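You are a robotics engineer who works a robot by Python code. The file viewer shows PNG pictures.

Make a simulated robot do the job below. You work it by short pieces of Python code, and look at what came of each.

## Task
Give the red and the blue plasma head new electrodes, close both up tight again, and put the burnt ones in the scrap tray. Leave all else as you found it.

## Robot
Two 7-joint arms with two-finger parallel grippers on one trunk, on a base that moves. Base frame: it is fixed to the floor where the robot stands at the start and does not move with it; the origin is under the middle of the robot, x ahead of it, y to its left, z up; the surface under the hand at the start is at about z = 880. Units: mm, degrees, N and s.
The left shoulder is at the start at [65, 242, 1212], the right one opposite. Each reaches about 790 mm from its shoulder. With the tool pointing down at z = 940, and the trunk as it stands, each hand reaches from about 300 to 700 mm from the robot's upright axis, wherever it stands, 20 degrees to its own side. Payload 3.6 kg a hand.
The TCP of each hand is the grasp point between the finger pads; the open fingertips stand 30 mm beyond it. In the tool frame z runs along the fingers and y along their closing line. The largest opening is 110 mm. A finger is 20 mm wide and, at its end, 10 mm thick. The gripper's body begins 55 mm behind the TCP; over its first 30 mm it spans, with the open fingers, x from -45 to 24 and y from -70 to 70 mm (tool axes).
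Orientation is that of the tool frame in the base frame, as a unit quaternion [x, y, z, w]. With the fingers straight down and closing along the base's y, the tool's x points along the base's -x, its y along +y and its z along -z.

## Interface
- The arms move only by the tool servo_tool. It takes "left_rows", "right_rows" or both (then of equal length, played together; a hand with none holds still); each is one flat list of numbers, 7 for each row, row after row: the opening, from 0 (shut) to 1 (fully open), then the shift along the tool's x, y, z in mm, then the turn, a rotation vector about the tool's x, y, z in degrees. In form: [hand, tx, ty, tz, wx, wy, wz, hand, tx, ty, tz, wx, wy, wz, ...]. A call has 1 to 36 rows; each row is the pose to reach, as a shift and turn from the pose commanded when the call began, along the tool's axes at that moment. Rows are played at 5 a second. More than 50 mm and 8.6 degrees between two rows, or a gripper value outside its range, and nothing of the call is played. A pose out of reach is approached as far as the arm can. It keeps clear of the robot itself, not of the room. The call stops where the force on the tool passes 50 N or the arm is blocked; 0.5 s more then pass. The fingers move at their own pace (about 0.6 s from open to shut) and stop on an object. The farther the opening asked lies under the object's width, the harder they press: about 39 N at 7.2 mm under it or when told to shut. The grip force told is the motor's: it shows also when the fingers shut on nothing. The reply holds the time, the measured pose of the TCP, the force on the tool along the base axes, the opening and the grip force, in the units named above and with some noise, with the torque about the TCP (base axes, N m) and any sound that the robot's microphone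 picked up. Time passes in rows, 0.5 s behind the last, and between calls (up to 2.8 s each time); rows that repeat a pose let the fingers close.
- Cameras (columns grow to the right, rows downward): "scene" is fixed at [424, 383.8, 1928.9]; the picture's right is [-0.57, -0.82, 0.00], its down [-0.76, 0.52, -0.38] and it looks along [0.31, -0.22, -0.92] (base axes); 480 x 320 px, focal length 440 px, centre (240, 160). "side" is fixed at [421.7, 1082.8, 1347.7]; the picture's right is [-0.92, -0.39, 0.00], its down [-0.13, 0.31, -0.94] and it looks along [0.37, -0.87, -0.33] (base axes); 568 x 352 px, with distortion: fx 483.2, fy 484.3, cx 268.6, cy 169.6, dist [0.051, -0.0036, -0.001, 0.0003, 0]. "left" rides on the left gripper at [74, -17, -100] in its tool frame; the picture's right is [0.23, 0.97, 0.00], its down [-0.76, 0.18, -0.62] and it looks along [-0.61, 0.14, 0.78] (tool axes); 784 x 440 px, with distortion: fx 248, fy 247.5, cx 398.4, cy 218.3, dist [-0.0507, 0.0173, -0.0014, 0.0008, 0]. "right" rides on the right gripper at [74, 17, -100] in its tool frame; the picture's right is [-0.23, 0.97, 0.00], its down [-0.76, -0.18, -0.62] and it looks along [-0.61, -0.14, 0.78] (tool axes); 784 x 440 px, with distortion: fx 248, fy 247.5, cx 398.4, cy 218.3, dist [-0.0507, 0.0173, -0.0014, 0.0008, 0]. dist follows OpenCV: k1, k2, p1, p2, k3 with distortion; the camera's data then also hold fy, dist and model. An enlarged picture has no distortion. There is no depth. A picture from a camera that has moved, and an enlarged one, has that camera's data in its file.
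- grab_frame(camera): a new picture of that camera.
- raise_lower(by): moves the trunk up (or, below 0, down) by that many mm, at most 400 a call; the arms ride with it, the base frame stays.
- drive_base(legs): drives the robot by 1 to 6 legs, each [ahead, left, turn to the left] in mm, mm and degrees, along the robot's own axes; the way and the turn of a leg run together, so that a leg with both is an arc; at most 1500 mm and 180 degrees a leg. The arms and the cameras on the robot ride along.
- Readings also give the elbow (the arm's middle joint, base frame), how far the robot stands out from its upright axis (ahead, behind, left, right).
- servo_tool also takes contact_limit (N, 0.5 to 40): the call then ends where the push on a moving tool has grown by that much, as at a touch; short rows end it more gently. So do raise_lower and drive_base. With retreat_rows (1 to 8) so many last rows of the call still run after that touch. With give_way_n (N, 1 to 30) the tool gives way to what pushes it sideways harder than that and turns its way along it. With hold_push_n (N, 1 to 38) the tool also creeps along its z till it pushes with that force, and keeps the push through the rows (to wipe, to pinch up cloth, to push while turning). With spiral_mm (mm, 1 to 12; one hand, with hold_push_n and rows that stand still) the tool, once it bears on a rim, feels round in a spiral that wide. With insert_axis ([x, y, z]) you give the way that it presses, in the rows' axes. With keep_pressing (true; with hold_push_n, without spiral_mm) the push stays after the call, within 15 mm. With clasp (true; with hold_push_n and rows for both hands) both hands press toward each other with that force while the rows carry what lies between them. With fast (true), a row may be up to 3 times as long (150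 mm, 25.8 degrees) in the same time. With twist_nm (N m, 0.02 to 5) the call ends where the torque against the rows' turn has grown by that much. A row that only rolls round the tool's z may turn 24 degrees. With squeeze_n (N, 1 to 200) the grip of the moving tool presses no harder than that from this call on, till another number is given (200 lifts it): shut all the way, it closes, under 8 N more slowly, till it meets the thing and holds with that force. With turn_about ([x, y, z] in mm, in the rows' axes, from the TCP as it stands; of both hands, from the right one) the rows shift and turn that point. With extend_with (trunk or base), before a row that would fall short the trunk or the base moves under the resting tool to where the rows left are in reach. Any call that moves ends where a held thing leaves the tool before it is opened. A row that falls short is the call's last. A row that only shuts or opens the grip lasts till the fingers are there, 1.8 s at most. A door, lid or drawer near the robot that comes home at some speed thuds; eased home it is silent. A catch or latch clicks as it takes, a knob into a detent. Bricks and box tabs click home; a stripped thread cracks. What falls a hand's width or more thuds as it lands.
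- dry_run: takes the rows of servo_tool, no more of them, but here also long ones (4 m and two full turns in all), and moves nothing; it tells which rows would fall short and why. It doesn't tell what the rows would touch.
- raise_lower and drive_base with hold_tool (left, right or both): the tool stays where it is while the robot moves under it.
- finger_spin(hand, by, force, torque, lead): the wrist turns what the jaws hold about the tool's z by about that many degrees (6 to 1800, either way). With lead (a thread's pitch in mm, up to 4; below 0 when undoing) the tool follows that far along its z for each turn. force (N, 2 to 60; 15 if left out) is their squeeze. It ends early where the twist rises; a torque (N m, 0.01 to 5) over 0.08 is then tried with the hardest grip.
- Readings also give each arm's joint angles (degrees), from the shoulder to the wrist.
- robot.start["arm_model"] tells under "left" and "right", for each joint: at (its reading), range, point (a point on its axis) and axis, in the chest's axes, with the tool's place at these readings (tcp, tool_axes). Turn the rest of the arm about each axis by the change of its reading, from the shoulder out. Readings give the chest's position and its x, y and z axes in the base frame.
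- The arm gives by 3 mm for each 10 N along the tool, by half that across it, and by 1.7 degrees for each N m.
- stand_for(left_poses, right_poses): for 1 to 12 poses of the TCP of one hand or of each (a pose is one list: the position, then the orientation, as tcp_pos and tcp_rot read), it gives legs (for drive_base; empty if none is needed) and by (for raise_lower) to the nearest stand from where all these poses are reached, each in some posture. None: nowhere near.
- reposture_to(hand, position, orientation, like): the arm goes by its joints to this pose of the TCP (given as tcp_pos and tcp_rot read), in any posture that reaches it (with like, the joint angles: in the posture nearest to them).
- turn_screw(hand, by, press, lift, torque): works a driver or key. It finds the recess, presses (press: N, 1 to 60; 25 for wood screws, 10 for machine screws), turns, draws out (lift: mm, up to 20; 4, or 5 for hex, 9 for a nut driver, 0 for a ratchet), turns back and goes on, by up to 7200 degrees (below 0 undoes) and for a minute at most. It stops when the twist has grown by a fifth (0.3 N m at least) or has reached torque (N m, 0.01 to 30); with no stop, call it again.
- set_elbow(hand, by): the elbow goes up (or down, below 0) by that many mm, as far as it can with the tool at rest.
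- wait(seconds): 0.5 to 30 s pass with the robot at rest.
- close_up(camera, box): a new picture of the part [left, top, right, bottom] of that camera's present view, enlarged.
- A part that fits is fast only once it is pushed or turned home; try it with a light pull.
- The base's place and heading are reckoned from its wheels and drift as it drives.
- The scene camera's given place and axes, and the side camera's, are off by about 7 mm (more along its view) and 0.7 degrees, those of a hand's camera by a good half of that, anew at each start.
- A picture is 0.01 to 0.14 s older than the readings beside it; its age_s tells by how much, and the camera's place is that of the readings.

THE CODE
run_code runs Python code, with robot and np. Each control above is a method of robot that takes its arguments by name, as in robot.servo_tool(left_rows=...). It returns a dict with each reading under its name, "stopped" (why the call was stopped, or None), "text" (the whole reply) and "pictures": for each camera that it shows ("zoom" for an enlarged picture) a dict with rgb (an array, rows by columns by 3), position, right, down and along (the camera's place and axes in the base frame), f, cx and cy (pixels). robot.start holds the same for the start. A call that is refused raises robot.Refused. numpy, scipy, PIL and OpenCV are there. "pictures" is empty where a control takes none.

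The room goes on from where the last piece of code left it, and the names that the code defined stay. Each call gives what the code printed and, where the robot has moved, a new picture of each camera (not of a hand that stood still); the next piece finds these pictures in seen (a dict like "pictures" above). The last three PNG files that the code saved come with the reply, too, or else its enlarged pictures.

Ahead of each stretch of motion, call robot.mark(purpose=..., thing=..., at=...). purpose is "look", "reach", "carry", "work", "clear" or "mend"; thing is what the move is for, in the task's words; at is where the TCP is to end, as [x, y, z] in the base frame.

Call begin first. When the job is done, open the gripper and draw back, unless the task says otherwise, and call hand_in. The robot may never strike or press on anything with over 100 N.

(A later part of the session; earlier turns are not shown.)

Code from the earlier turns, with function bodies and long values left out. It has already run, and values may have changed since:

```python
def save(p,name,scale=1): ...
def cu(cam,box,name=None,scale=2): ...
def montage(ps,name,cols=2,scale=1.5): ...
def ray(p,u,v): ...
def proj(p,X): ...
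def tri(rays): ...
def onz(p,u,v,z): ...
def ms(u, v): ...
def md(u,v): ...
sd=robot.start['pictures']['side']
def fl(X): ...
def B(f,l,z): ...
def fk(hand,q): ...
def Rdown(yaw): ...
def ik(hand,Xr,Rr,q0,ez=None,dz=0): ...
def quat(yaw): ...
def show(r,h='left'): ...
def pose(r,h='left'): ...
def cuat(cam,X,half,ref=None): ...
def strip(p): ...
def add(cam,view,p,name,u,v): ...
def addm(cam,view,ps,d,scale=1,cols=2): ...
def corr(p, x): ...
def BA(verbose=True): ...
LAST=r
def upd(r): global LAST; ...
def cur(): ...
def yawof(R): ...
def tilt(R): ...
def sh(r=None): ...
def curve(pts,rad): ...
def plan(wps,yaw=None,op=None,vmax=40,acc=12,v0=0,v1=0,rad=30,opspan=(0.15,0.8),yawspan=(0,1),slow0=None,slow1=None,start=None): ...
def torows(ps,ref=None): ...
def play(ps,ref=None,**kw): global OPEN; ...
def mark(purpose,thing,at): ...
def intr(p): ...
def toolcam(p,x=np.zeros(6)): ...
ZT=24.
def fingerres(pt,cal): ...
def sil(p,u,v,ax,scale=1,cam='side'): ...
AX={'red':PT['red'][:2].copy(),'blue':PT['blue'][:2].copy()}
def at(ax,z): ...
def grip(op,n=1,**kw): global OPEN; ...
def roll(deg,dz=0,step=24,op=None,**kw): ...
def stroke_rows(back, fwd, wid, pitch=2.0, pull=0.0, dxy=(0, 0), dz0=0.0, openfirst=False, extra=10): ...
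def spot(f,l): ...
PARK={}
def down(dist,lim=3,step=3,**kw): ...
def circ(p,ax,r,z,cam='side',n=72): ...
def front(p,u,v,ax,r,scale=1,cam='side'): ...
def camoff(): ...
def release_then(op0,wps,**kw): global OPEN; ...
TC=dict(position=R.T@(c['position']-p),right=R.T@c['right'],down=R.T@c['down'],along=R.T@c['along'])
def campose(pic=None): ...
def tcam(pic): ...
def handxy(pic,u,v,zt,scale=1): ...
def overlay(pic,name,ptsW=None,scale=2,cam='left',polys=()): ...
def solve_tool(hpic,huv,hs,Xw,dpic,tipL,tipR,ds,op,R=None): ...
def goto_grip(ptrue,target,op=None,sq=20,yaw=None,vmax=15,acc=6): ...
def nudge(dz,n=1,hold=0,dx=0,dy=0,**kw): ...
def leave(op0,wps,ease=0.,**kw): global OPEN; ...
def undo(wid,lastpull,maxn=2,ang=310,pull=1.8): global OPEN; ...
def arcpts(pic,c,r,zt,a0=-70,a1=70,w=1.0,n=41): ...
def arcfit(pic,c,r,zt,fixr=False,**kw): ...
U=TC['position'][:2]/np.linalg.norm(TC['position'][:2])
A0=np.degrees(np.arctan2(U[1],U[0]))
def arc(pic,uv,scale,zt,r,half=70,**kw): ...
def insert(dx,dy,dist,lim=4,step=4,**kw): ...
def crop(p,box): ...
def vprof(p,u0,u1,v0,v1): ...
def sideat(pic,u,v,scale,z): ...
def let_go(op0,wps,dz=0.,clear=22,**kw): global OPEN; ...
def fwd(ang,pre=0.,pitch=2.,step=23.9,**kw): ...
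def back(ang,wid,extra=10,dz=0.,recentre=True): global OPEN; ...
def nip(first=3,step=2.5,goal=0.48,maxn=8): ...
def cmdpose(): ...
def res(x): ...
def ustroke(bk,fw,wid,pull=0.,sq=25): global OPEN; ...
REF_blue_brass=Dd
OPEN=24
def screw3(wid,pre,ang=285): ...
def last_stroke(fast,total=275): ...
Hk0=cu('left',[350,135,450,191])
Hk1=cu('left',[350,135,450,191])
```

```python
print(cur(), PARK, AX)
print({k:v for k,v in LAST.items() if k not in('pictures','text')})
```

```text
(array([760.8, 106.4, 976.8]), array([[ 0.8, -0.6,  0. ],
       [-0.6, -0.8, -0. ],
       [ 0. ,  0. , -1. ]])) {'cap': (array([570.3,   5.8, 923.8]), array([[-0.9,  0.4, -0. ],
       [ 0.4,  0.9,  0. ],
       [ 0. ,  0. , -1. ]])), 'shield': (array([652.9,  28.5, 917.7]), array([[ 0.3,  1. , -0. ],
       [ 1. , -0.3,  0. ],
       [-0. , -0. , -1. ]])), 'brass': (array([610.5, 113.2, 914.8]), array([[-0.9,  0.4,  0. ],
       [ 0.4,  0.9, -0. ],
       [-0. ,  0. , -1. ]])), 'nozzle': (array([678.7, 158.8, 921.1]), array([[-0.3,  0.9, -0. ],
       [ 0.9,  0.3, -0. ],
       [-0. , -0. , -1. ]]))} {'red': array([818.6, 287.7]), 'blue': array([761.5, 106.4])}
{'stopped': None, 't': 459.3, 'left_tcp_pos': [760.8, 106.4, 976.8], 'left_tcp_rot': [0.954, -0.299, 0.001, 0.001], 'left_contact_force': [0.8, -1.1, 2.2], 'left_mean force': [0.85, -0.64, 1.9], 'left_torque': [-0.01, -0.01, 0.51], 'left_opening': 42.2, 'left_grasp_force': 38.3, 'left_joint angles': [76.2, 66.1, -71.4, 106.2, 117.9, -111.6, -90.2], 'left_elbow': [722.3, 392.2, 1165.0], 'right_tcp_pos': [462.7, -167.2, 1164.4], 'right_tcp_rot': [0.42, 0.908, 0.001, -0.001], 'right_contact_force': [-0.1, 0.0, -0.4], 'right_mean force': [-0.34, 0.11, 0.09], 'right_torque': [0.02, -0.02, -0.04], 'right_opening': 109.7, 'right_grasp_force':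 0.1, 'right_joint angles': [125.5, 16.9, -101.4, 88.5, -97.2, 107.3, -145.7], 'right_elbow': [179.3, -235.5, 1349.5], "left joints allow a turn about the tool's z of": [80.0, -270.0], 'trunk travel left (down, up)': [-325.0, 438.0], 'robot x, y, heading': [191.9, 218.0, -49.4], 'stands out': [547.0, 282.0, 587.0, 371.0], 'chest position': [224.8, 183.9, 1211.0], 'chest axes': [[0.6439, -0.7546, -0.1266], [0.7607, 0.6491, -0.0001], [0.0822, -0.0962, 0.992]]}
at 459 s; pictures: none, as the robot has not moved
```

```python
print(U,TC,sd,A0,ZT,OPEN)
s=robot.grab_frame(camera='side')['pictures']['side']; save(s,'s.png',2)
p=cu('side',[315,175,410,234],'p.png')
c=robot.grab_frame(camera='scene')['pictures']['scene']; save(c,'c.png',2)
```

```text
[ 1.  -0.2] {'position': array([ 74.3, -17.7, -98.5]), 'right': array([ 0.2,  1. , -0. ]), 'down': array([-0.8,  0.2, -0.6]), 'along': array([-0.6,  0.1,  0.8])} {'position': array([ 421.7, 1082.8, 1347.7]), 'right': array([-0.9, -0.4,  0. ]), 'down': array([-0.1,  0.3, -0.9]), 'along': array([ 0.4, -0.9, -0.3]), 'f': 483.2, 'cx': 268.6, 'cy': 169.6, 'fy': 484.3, 'dist': array([ 0.1, -0. , -0. ,  0. ,  0. ]), 'model': 'radial', 'age_s': 0.132, 'rgb': array([[[154, 139, 117],
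        [154, 138, 117],
        [154, 138, 116],
        ...,
        [ 89, 108,  93],
        [100, 118, 104],
        [ 90, 106,  94]],

       [[154, 139, 118],
        [155, 139, 117],
        [155, 139, 118],
        ...,
        [103, 122, 107],
        [ 93, 109,  96],
        [ 56,  69,  59]],

       [[154, 139, 117],
        [155, 140, 118],
        [154, 139, 117],
        ...,
        [ 80,  97,  83],
        [ 56,  69,  57],
        [ 25,  34,  25]],

       ...,

       [[ 86,  75,  63],
        [ 81,  69,  57],
        [ 73,  62,  50],
        ...,
        [227, 198, 165],
        [227, 198, 166],
        [226, 196, 164]],

       [[ 80,  69,  56],
        [ 74,  63,  50],
        [ 69,  58,  46],
        ...,
        [228, 200, 166],
        [229, 199, 167],
        [229, 199, 167]],

       [[ 75,  64,  52],
        [ 72,  60,  48],
        [ 70,  59,  48],
        ...,
        [228, 200, 166],
        [230, 200, 168],
        [231, 201, 169]]], shape=(352, 568, 3), dtype=uint8)} -13.43518893811672 24.0 0
at 459 s; pictures: s.png, p.png, c.png
```

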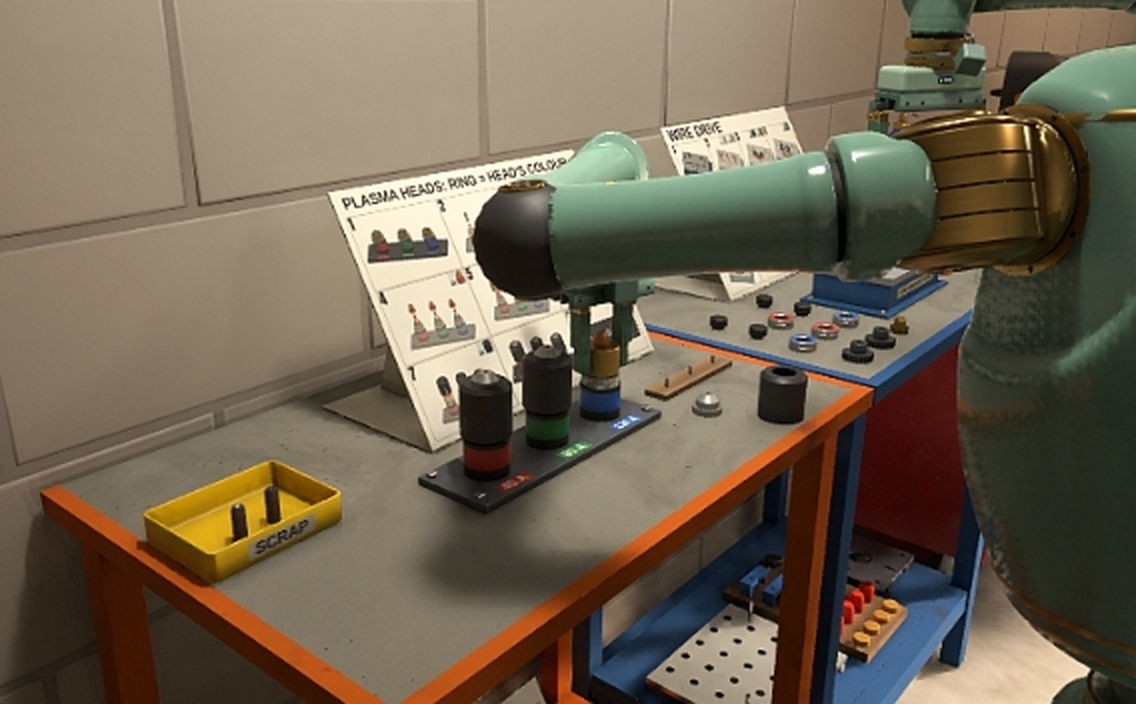

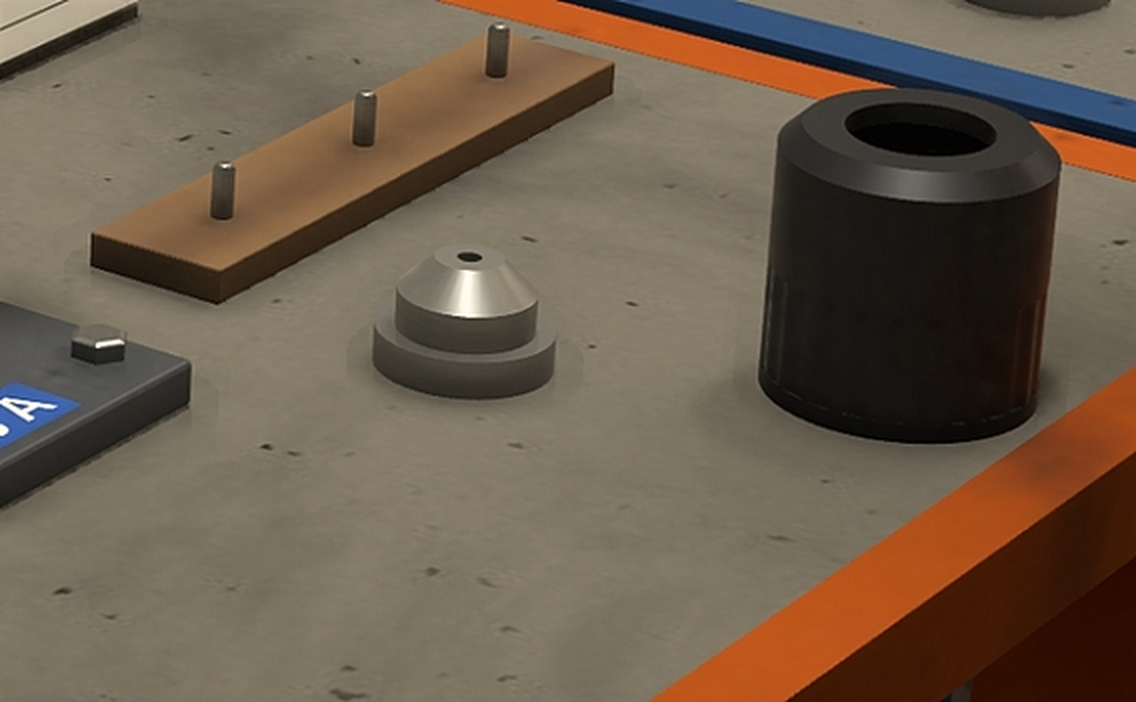

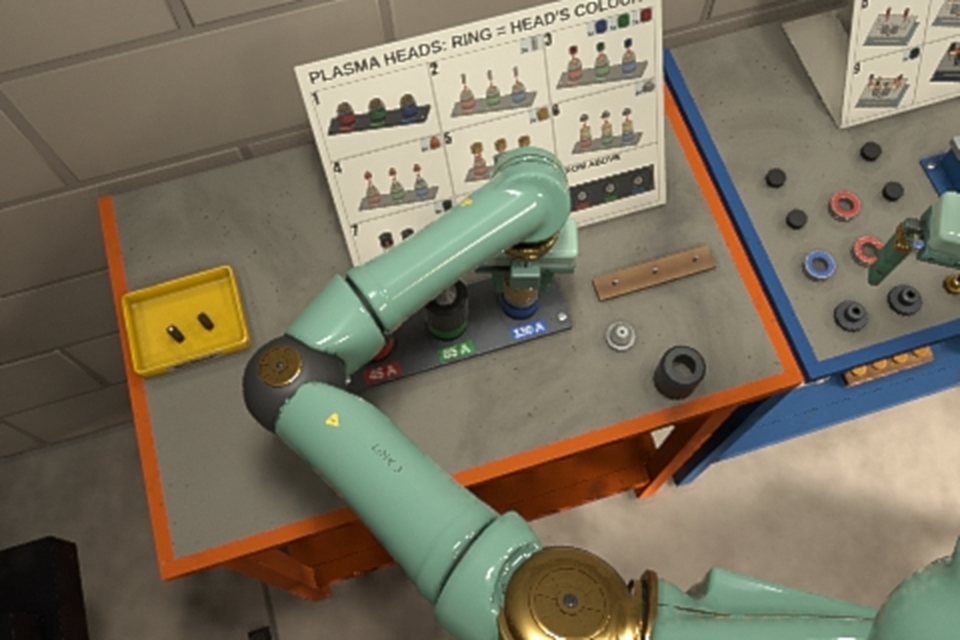

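```python
n=cu('side',[255,155,350,214])
montage([crop(REF_blue_brass,(200,45,345,235)),crop(n,(200,45,345,235))],'m.png',2,4)
```

```text
at 459 s; pictures: m.png
```

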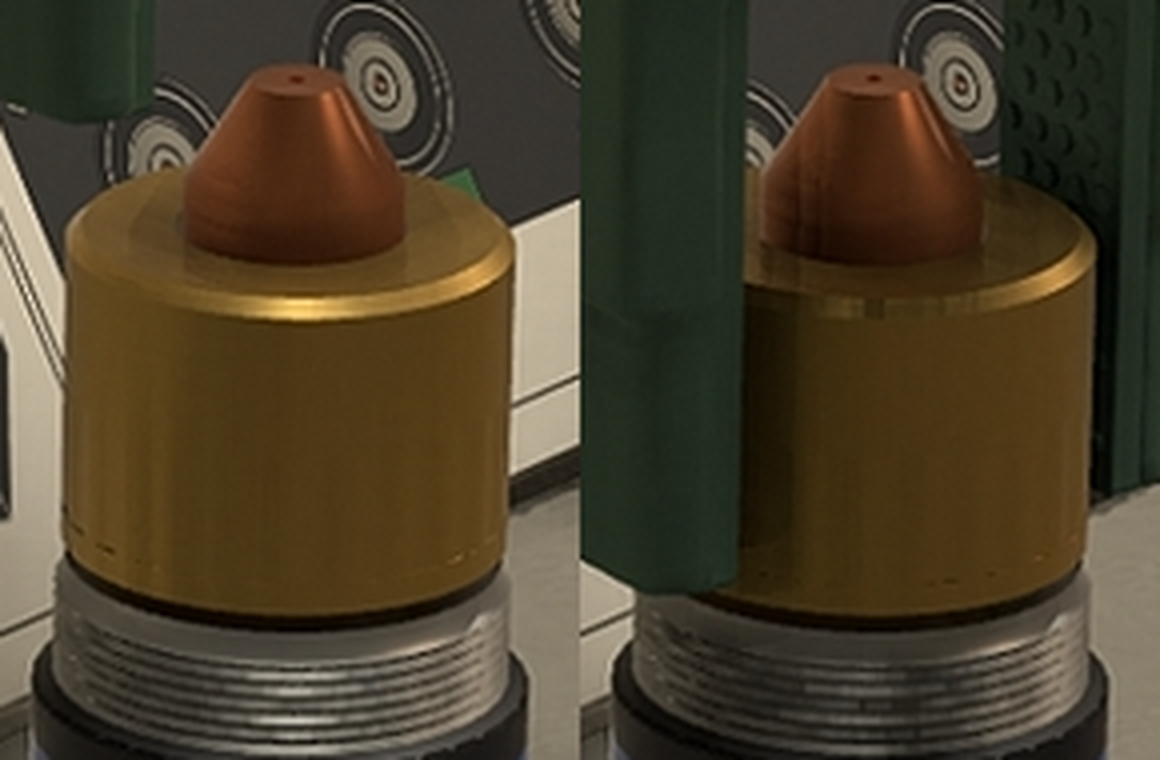

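```python
ref=cmdpose(); p,R=cur()
sxy=PARK['shield'][0][:2]
ps=[(58,p,R)]
OPEN=58
ps+=plan([at(p,1050),at(sxy,1030),at(sxy,941)],yaw=-75,op=42,vmax=28,acc=7,start=(p,R),slow0=(30,10),slow1=(20,10),opspan=(0.35,0.7),yawspan=(0.1,0.85))
print(len(ps)); 
for o,P_,R_ in ps: print(round(o),np.round(P_),round(yawof(R_)))
d=robot.dry_run(left_rows=torows(ps,ref)); print(d['text'][:600])
OPEN=0
```

```text
27
58 [761. 106. 977.] 145
58 [761. 106. 981.] 145
58 [761. 106. 991.] 145
58 [ 761.  106. 1001.] 145
58 [ 761.  106. 1011.] 150
58 [ 761.  106. 1022.] 158
58 [ 759.  105. 1033.] 165
58 [ 754.  102. 1042.] 173
58 [ 746.   96. 1046.] -180
58 [ 737.   89. 1046.] -172
57 [ 728.   83. 1044.] -165
55 [ 719.   76. 1042.] -157
54 [ 710.   70. 1041.] -150
52 [ 702.   64. 1039.] -142
50 [ 693.   57. 1037.] -135
48 [ 684.   51. 1036.] -127
46 [ 675.   45. 1034.] -120
44 [ 667.   38. 1031.] -113
43 [ 659.   33. 1024.] -105
42 [ 655.   30. 1015.] -98
42 [ 653.   29. 1004.] -90
42 [653.  28. 993.] -83
42 [653.  28. 982.] -75
42 [653.  28. 966.] -75
42 [653.  28. 955.] -75
42 [653.  28. 945.] -75
42 [653.  28. 941.] -75
every row is in reach
at 459 s; pictures: scene, side
```

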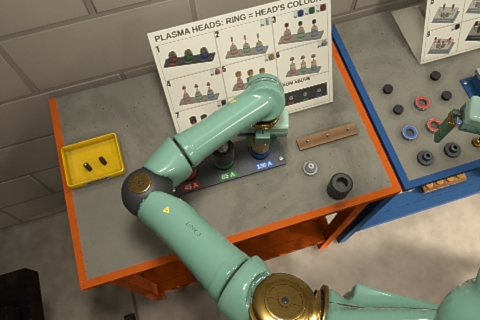

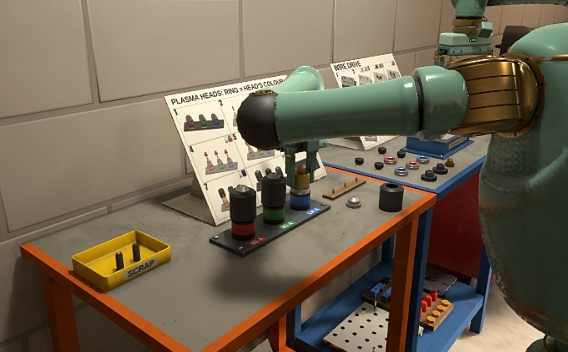

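```python
ps[0]=(58,ref[0],ref[1])
mark('reach','shield of the blue plasma head',at(sxy,941))
play(ps,ref=ref)
H=cu('left',[335,145,465,218],'h.png',1.5); Dd=cu('side',[315,160,410,219],'d.png',1.5)
print(LAST['left_elbow'])
```

```text
t 465.4 | stop: None | pos [653.7  29.  939.7] yaw -75.0 tilt [0.21, 0.27] F [-1.1, -0.2, 0.5] T [0.02, 0.0, -0.01] open 42.0 grip 0.1 q [91.9, 50.1, -98.0, 111.6, 111.2, -96.2, 66.1]
    ["left joints allow a turn about the tool's z of: [250.0, -110.0]"]
    rows 27 err [0.8, 0.5, -1.3]
[730.9, 298.6, 1183.9]
at 465 s; pictures: scene, left, side, h.png, d.png
```

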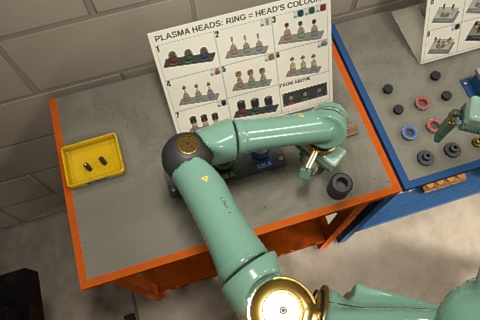

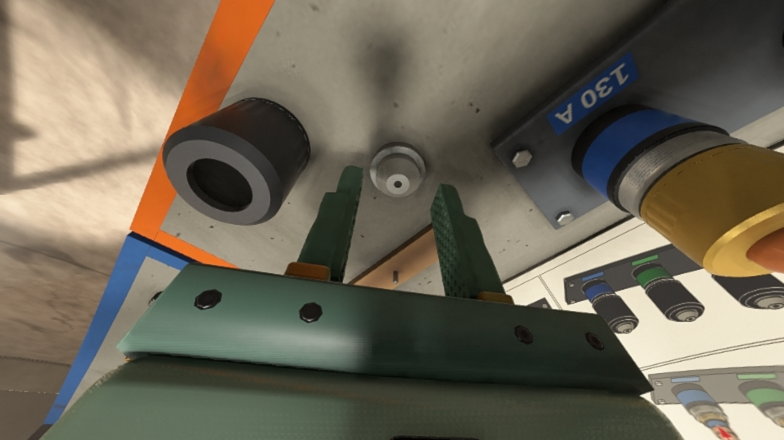

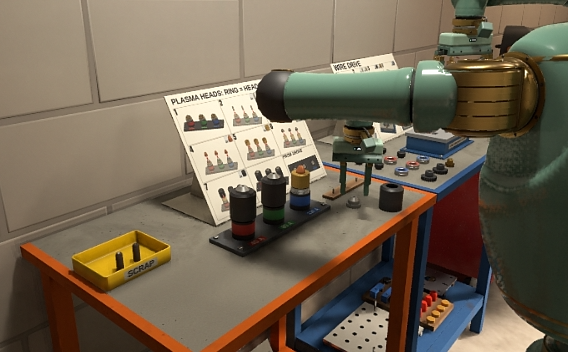

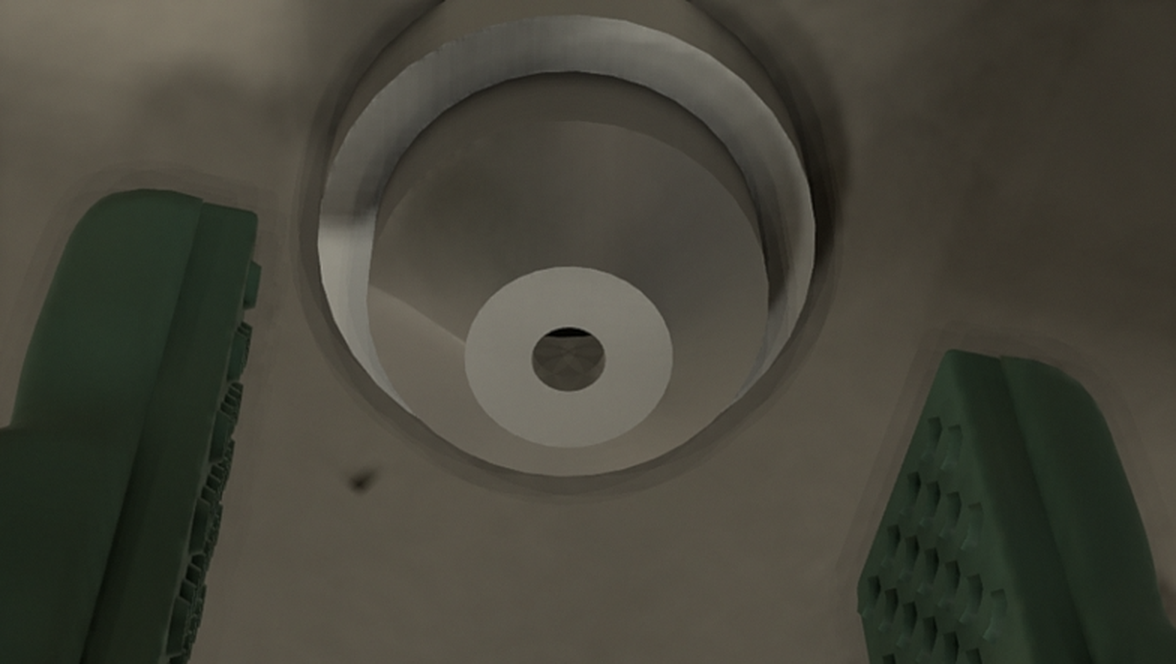

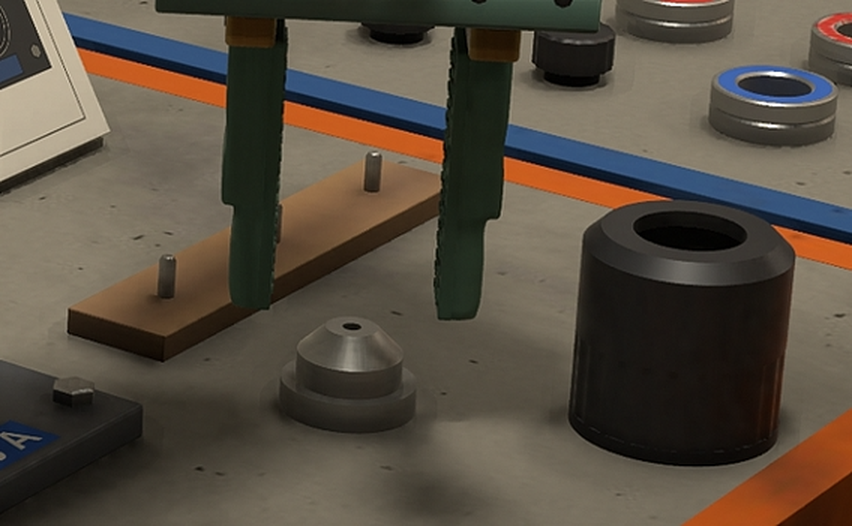

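```python
Xw=sideat(Dd,351,326,1.5,907.2); print('shield top',Xw)
pt,res=solve_tool(H,(568,357),1.5,Xw,Dd,(268,309),(439,320),1.5,42); print(pt,res,cur()[0])
R=cur()[1]; print('in tool',R.T@(Xw-pt))
zt=(R.T@(Xw-pt))[2]
print(handxy(H,568,357,zt,1.5), arc(H,(568,267),1.5,zt,5.5,170), arc(H,(568,14),1.5,zt+15.3,18,70))
```

```text
shield top [653.1  25.8 907.2]
[653.2  26.  938.5] [ 0.9  0.4  0.1  0.4 -1.9 -1. ] [653.7  29.  939.7]
in tool [-0.3 -0.3 31.3]
[-0.3 -0.5 31.3] ([0.94, -0.65], [1.04, -0.45, 5.63, 0.21]) ([-0.61, 0.0], [-0.76, -0.38, 18.0, 0.02])
at 465 s; pictures: none, as the robot has not moved
```

```python
p,R=cur(); tgt=p+R@np.array([-0.5,-0.45,20.7])
mark('reach','shield of the blue plasma head',tgt)
goto_grip(p,tgt,sq=20,vmax=9,acc=5)
H=cu('left',[325,115,475,220],'h.png',1.5); Dd=cu('side',[315,170,410,229],'d.png',1.5)
```

```text
t 467.6 | stop: None | pos [653.1  28.4 919.9] yaw -75.0 tilt [-0.14, -0.18] F [0.2, 0.2, 0.0] T [0.01, 0.0, 0.01] open 26.6 grip 19.6 q [88.9, 49.8, -98.0, 110.4, 107.9, -93.6, 64.5]
    ["left joints allow a turn about the tool's z of: [240.0, -110.0]"]
    rows 6 err [-0.37, -0.1, 0.9]
at 468 s; pictures: scene, left, side, h.png, d.png
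```

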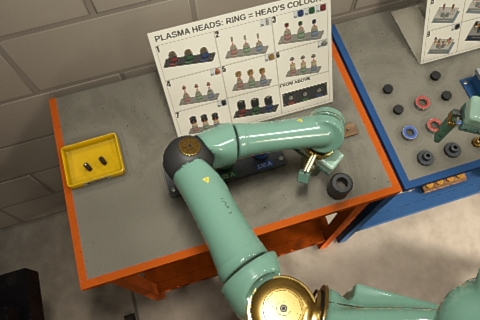

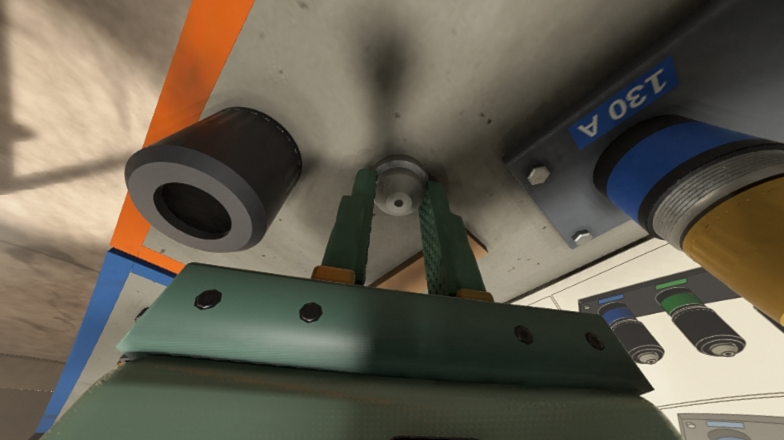

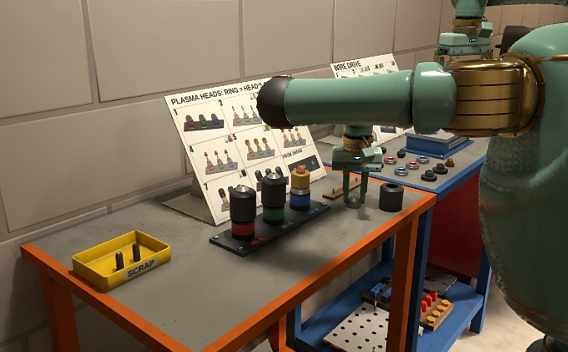

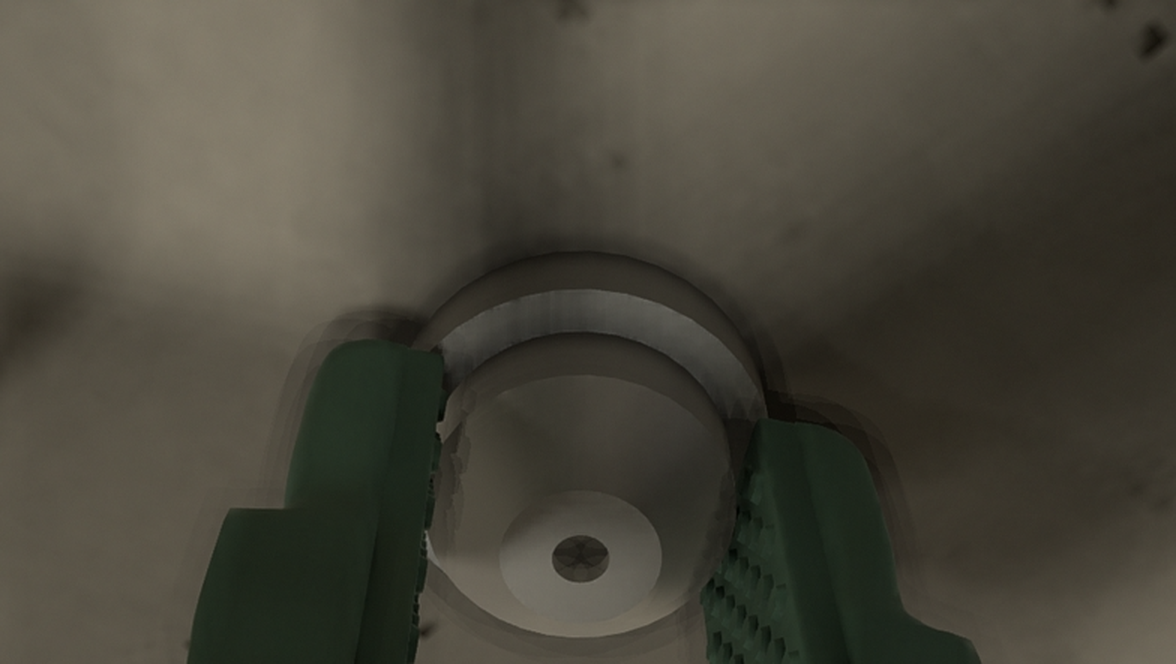

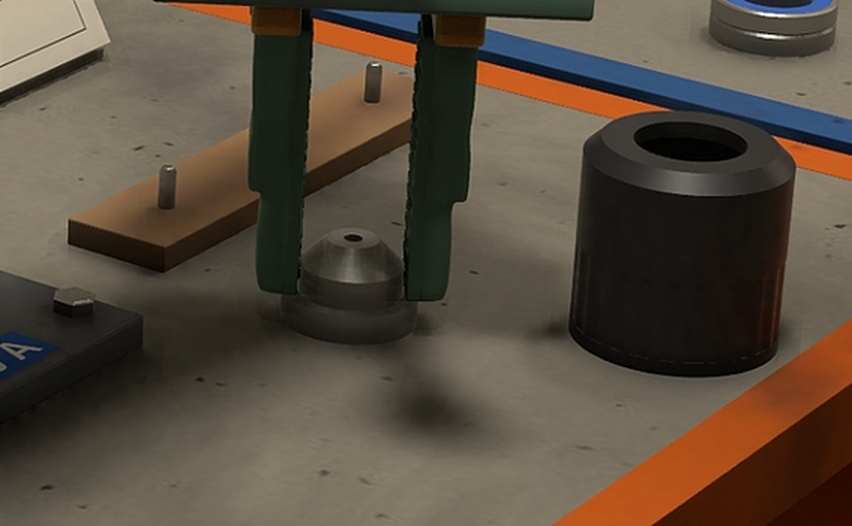

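```python
p,R=cur(); ax=AX['blue']
mark('carry','shield of the blue plasma head',at(ax,1014))
play(plan([at(p,1058),at(ax,1062),at(ax,1036)],yaw=-71,vmax=28,acc=7,slow0=(10,10),slow1=(12,9),rad=28))
H=cu('left',[325,115,475,220],'h.png',1.5); Dd=cu('side',[255,140,350,199],'d.png',1.5)
```

```text
t 471.1 | stop: None | pos [ 761.5  105.3 1036.6] yaw -70.7 tilt [-0.16, -0.03] F [-1.8, 0.4, -0.3] T [0.0, -0.02, -0.02] open 26.6 grip 18.5 q [103.4, 67.1, -94.6, 106.2, 128.3, -110.0, 53.4]
    ["left joints allow a turn about the tool's z of: [260.0, -130.0]"]
    rows 15 err [0.0, -1.1, 0.6]
at 471 s; pictures: scene, left, side, h.png, d.png
```

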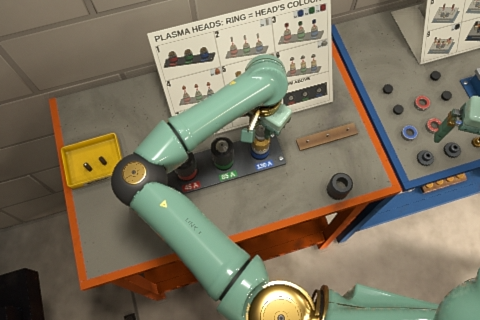

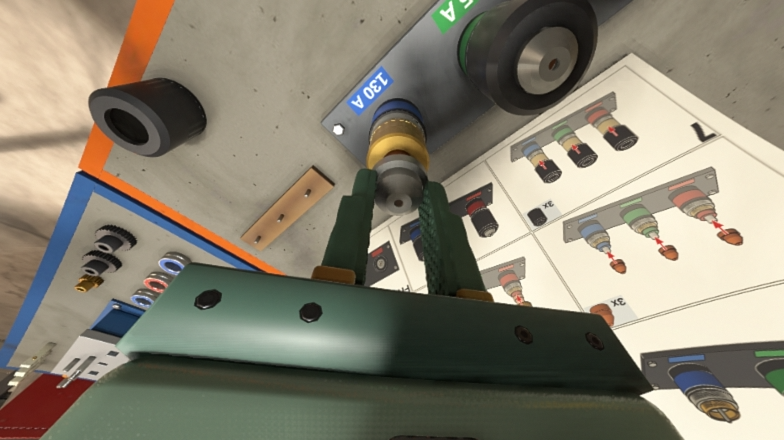

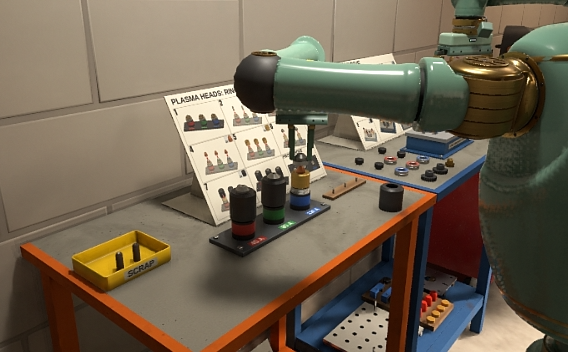

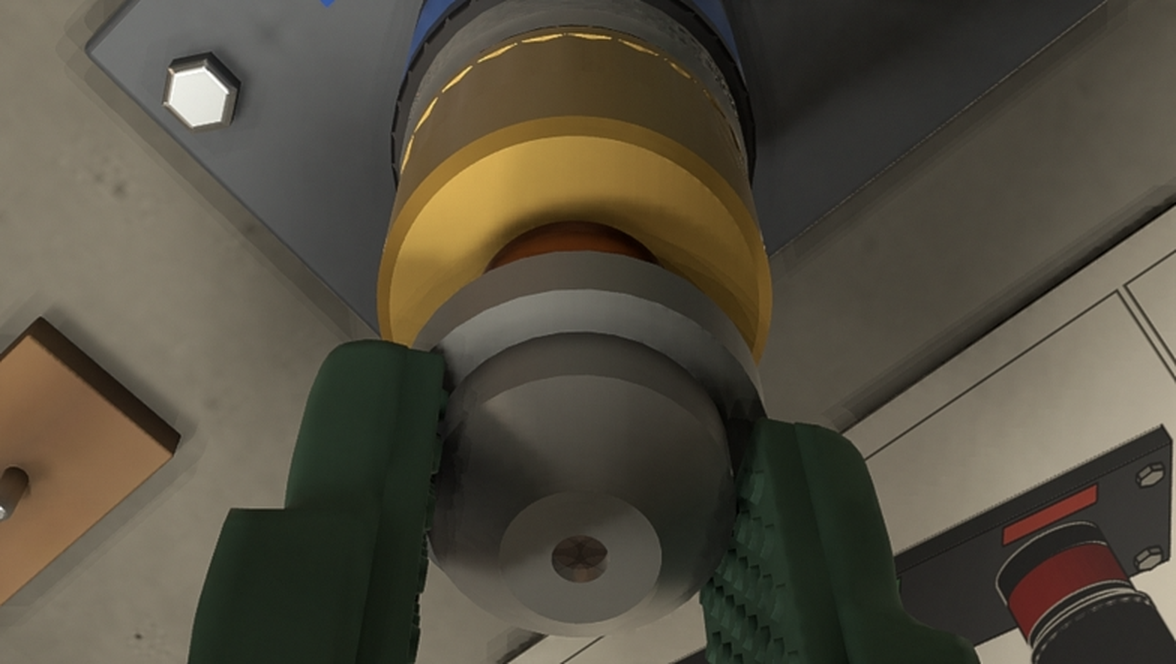

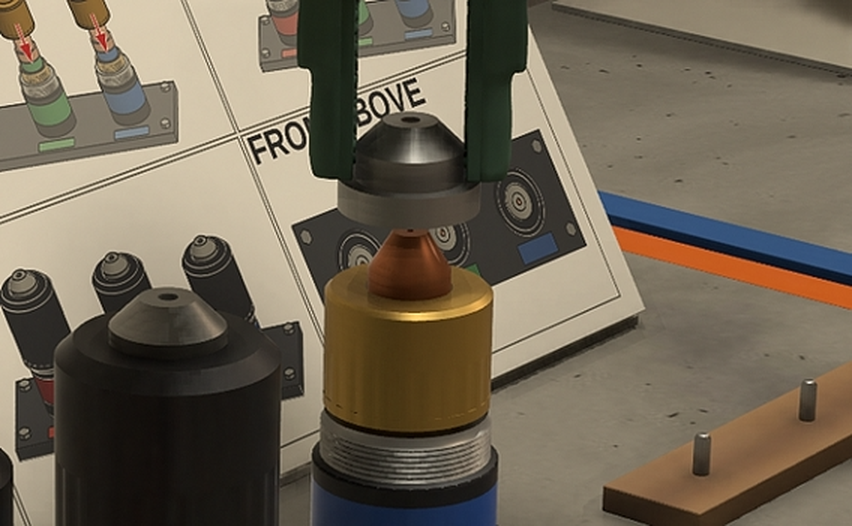

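```python
top=sil(Dd,411,119,ax,1.5); tip=sil(Dd,411,232,ax,1.5); print('side: shield top',top,'nozzle tip',tip)
for zn in (10.,10.5,11.):
    print(zn,handxy(H,579,558,zn,1.5),arc(H,(579,290),1.5,zn+15.3,18,40))
dist=top[1]-1003.4
for zb in (10.5+22.4+dist-1,10.5+22.4+dist,10.5+22.4+dist+1):
    print(zb,arc(H,(575,136),1.5,zb,19.8,70))
print(dist)
```

```text
side: shield top [   0.3 1025. ] nozzle tip [  0.9 995. ]
10.0 [ 0.7 -0.4 10. ] ([0.14, 0.1], [0.43, -0.27, 17.73, 0.02])
10.5 [ 0.4 -0.3 10.5] ([-0.09, 0.16], [0.12, -0.21, 17.81, 0.03])
11.0 [ 0.  -0.3 11. ] ([-0.32, 0.21], [-0.16, -0.13, 17.87, 0.02])
53.49238609514784 ([1.41, -0.32], [1.42, -0.77, 19.73, 0.02])
54.49238609514784 ([1.06, -0.24], [0.96, -0.65, 19.85, 0.01])
55.49238609514784 ([0.7, -0.15], [0.48, -0.55, 19.98, 0.02])
21.592386095147845
at 471 s; pictures: none, as the robot has not moved
```

```python
insert(0.95,-0.6,dist+5,lim=5)
H=cu('left',[325,115,475,220],'h.png',1.5); Dd=cu('side',[255,140,350,199],'d.png',1.5)
```

```text
t 473.1 | stop: stopped in row 7 (left hand): the force on the tool changed by as much as was asked; the commanded pose now lies on the row's line, as far along as the tool got | pos [ 761.2  106.5 1015.6] yaw -70.7 tilt [-0.16, -0.03] F [0.4, -0.2, -1.0] T [0.01, -0.01, 0.01] open 26.6 grip 18.9 q [100.4, 67.4, -94.6, 106.6, 124.7, -106.6, 51.9]
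    ["left joints allow a turn about the tool's z of: [230.0, -130.0]", "stopped in row 7 (left hand): the force on the tool changed by as much as was asked; the commanded pose now lies on the row's line, as far along as the tool got"]
    went 21.0
at 473 s; pictures: scene, left, side, h.png, d.png
```

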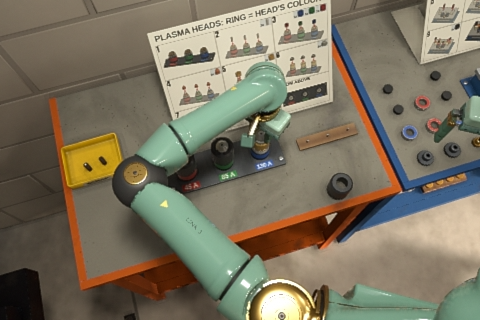

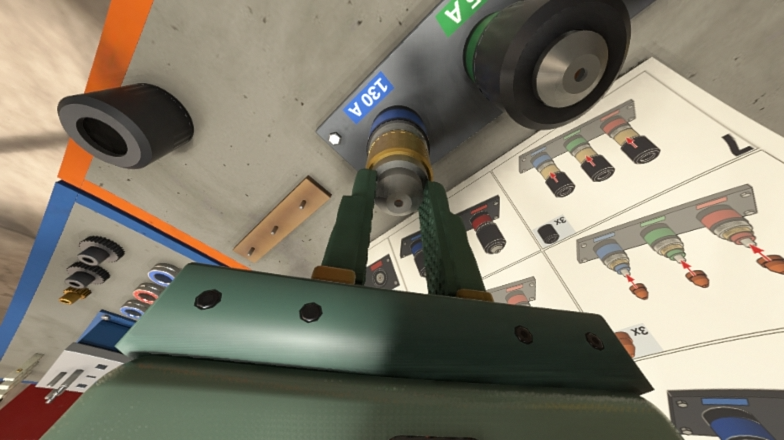

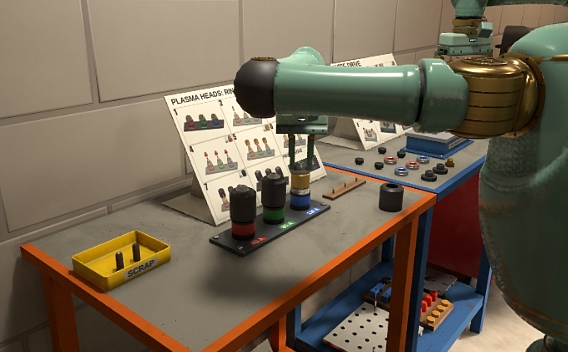

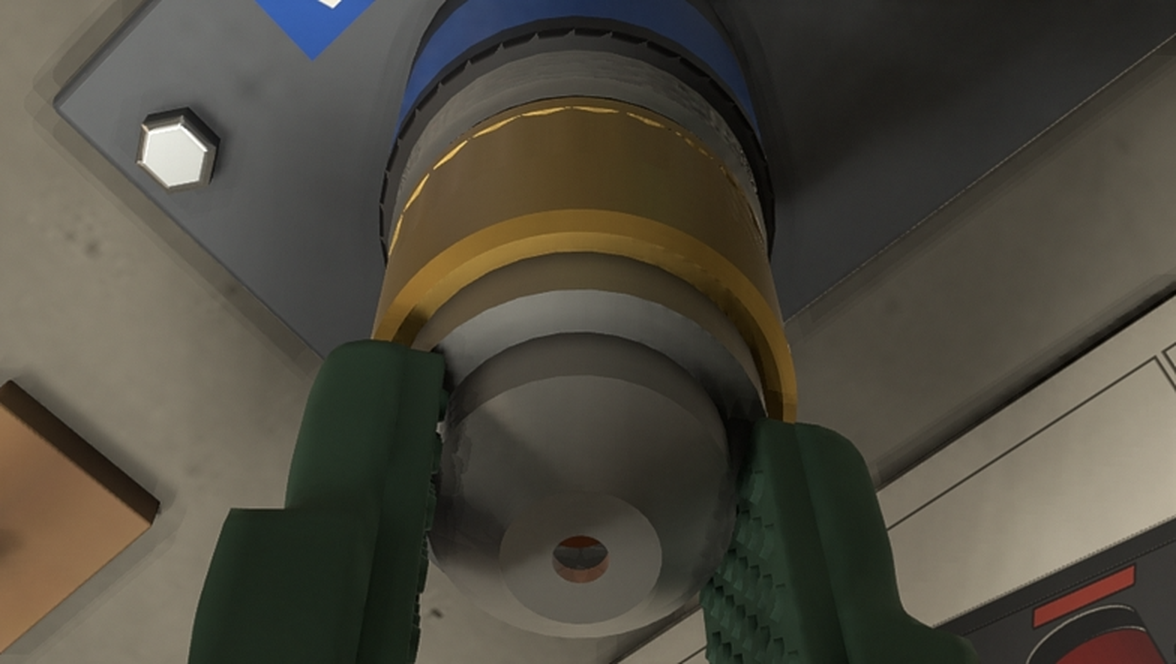

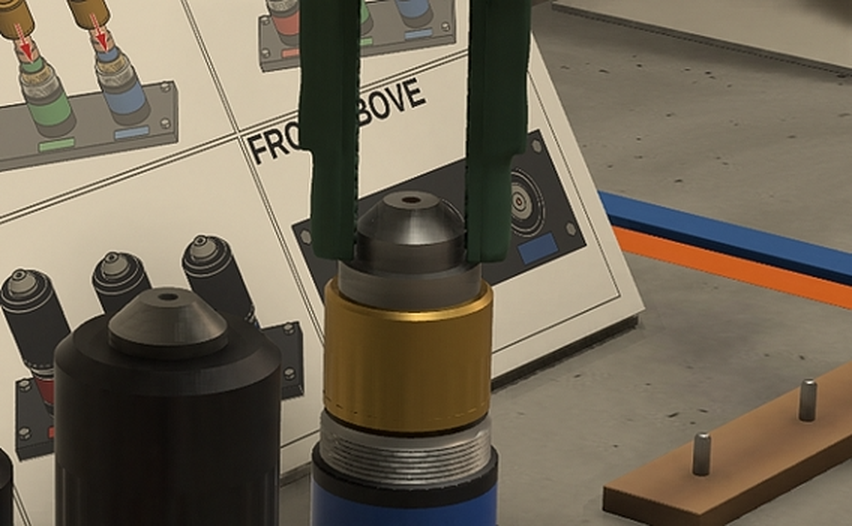

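```python
print('shield top',sil(Dd,412,199,ax,1.5))
C=cu('side',[345,170,440,229],'d0.png',1.5)
cxy=PARK['cap'][0][:2]; p,R=cur()
assert abs(sil(Dd,412,199,ax,1.5)[1]-1003.4)<0.8
mark('reach','black cap of the blue plasma head',at(cxy,977))
let_go(42,[at(p,1060),at(cxy,1045),at(cxy,977)],dz=0.3,clear=18,yaw=-25,op=72,vmax=28,acc=7,slow1=(20,10),opspan=(0.25,0.7),yawspan=(0.1,0.85))
H=cu('left',[305,85,495,280],'h.png',1.5); Dd=cu('side',[345,155,440,214],'d.png',1.5); print(LAST['left_elbow'])
```

```text
shield top [   1.  1003.8]
t 477.5 | stop: None | pos [569.6   5.9 975.4] yaw -25.3 tilt [-0.09, 0.14] F [-0.3, 0.0, -0.3] T [0.02, 0.01, -0.02] open 72.1 grip 0.0 q [103.8, 39.3, -106.1, 118.9, 116.3, -92.1, 130.6]
    ["left joints allow a turn about the tool's z of: [340.0, -60.0]"]
    rows 19 err [-0.7, 0.1, -1.6]
[722.6, 245.9, 1232.7]
at 477 s; pictures: scene, left, side, d0.png, h.png, d.png
```

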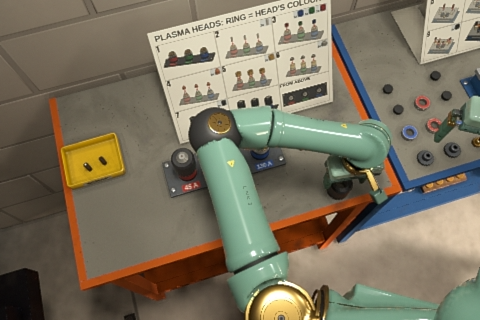

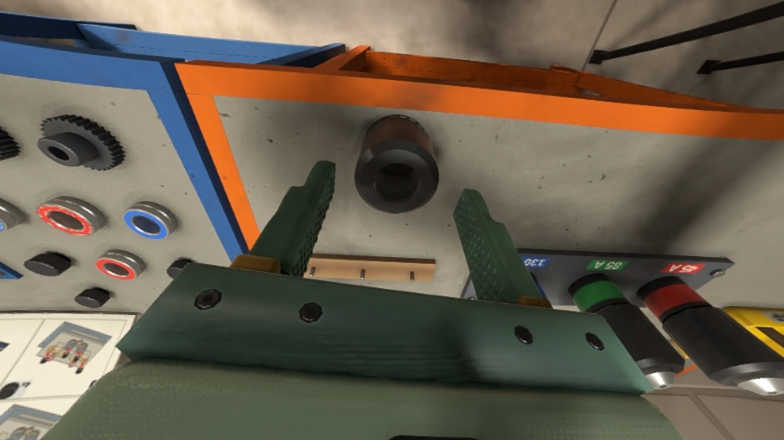

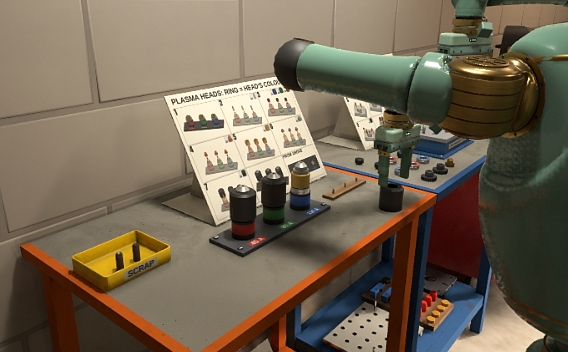

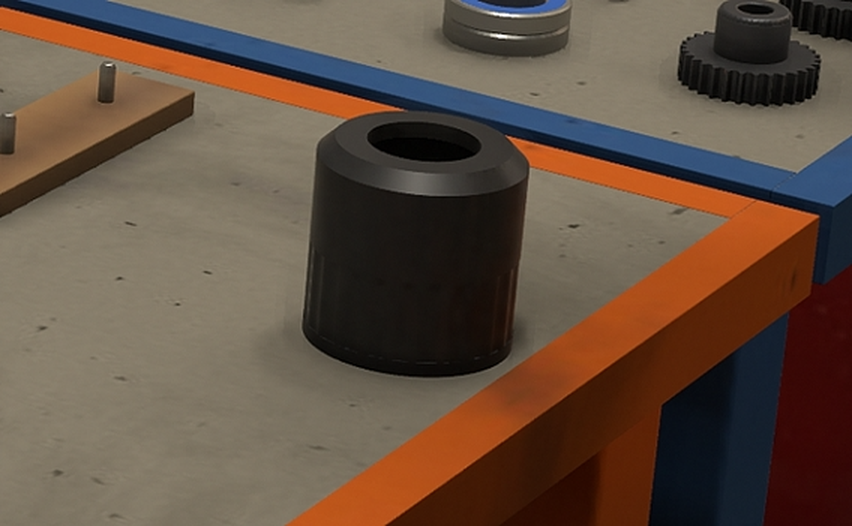

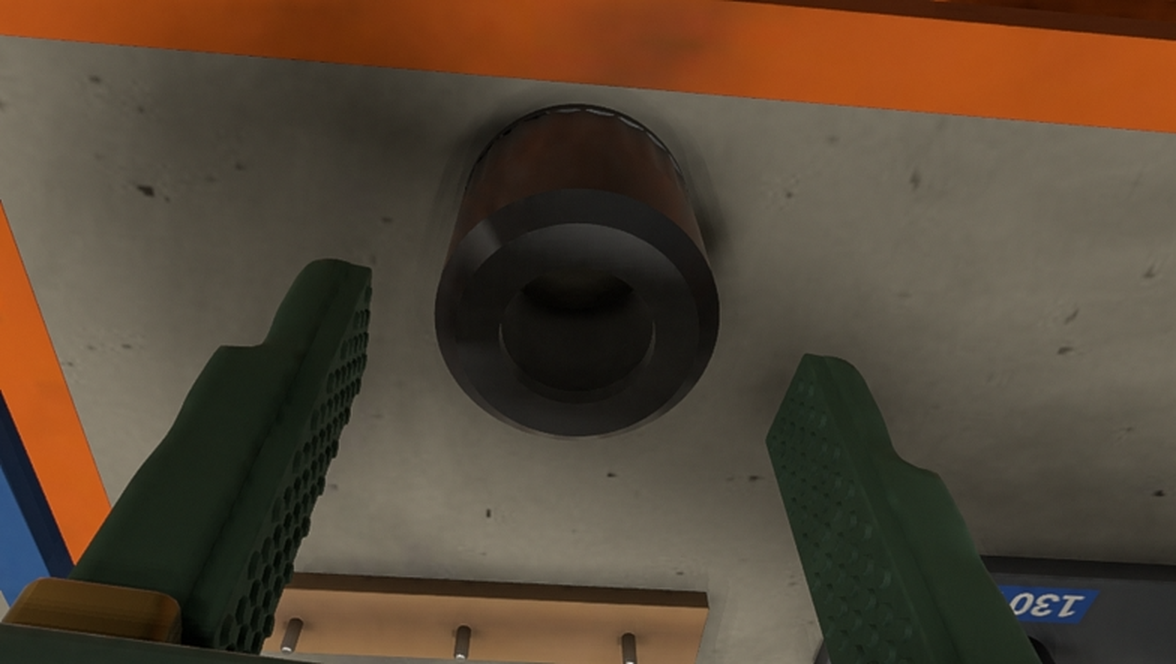

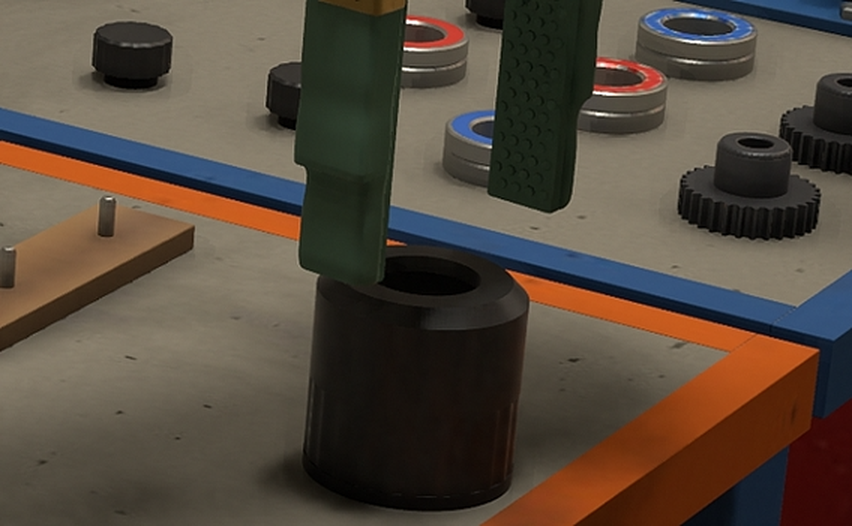

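```python
Xc=sideat(C,424,141,1.5,940.5); print(Xc,cur()[1].T@(Xc-cur()[0]))
for zt in (33.,34.,35.,36.):
    print(zt,arc(H,(578,223),1.5,zt,22.5,100))
for zt in (34.,35.):
    pts=[handxy(H,u,v,zt,1.5)[:2] for u,v in ((499,335),(655,335),(577,404),(577,268))]; print(np.round(pts,1).tolist())
    print('bottom',arc(H,(578,104),1.5,zt+55.7,26.0,45))
```

```text
[569.9   7.2 940.5] [ 0.2  1.2 34.9]
33.0 ([-1.46, -0.28], [-1.16, -0.99, 22.06, 0.05])
34.0 ([-1.87, -0.19], [-1.77, -0.87, 22.27, 0.05])
35.0 ([-2.28, -0.1], [-2.32, -0.73, 22.39, 0.03])
36.0 ([-2.69, -0.0], [-2.89, -0.6, 22.55, 0.05])
[[-3.9, -14.9], [2.2, 12.9], [-15.8, 2.2], [12.1, -3.9]]
bottom ([-1.8, 0.05], [-2.68, -0.79, 26.81, 0.06])
[[-4.5, -14.9], [1.6, 13.1], [-16.5, 2.4], [11.6, -3.7]]
bottom ([-2.07, 0.11], [-3.08, -0.71, 26.94, 0.04])
at 477 s; pictures: none, as the robot has not moved
```

```python
p,R=cur(); tgt=p+R@np.array([-2.4,-0.7,51.0])
mark('reach','black cap of the blue plasma head',tgt)
goto_grip(p,tgt,sq=25,vmax=11,acc=5)
H=cu('left',[305,85,495,280],'h.png',1.5); Dd=cu('side',[345,170,440,229],'d.png',1.5)
```

```text
t 480.2 | stop: None | pos [570.5   3.5 924.2] yaw -25.3 tilt [0.22, -0.05] F [-0.2, 0.4, 0.0] T [-0.05, 0.01, 0.03] open 53.9 grip 22.1 q [97.0, 38.2, -107.9, 116.2, 107.2, -88.2, 129.3]
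    ["left joints allow a turn about the tool's z of: [310.0, -60.0]"]
    rows 9 err [-0.89, -0.86, -0.19]
at 480 s; pictures: scene, left, side, h.png, d.png
```

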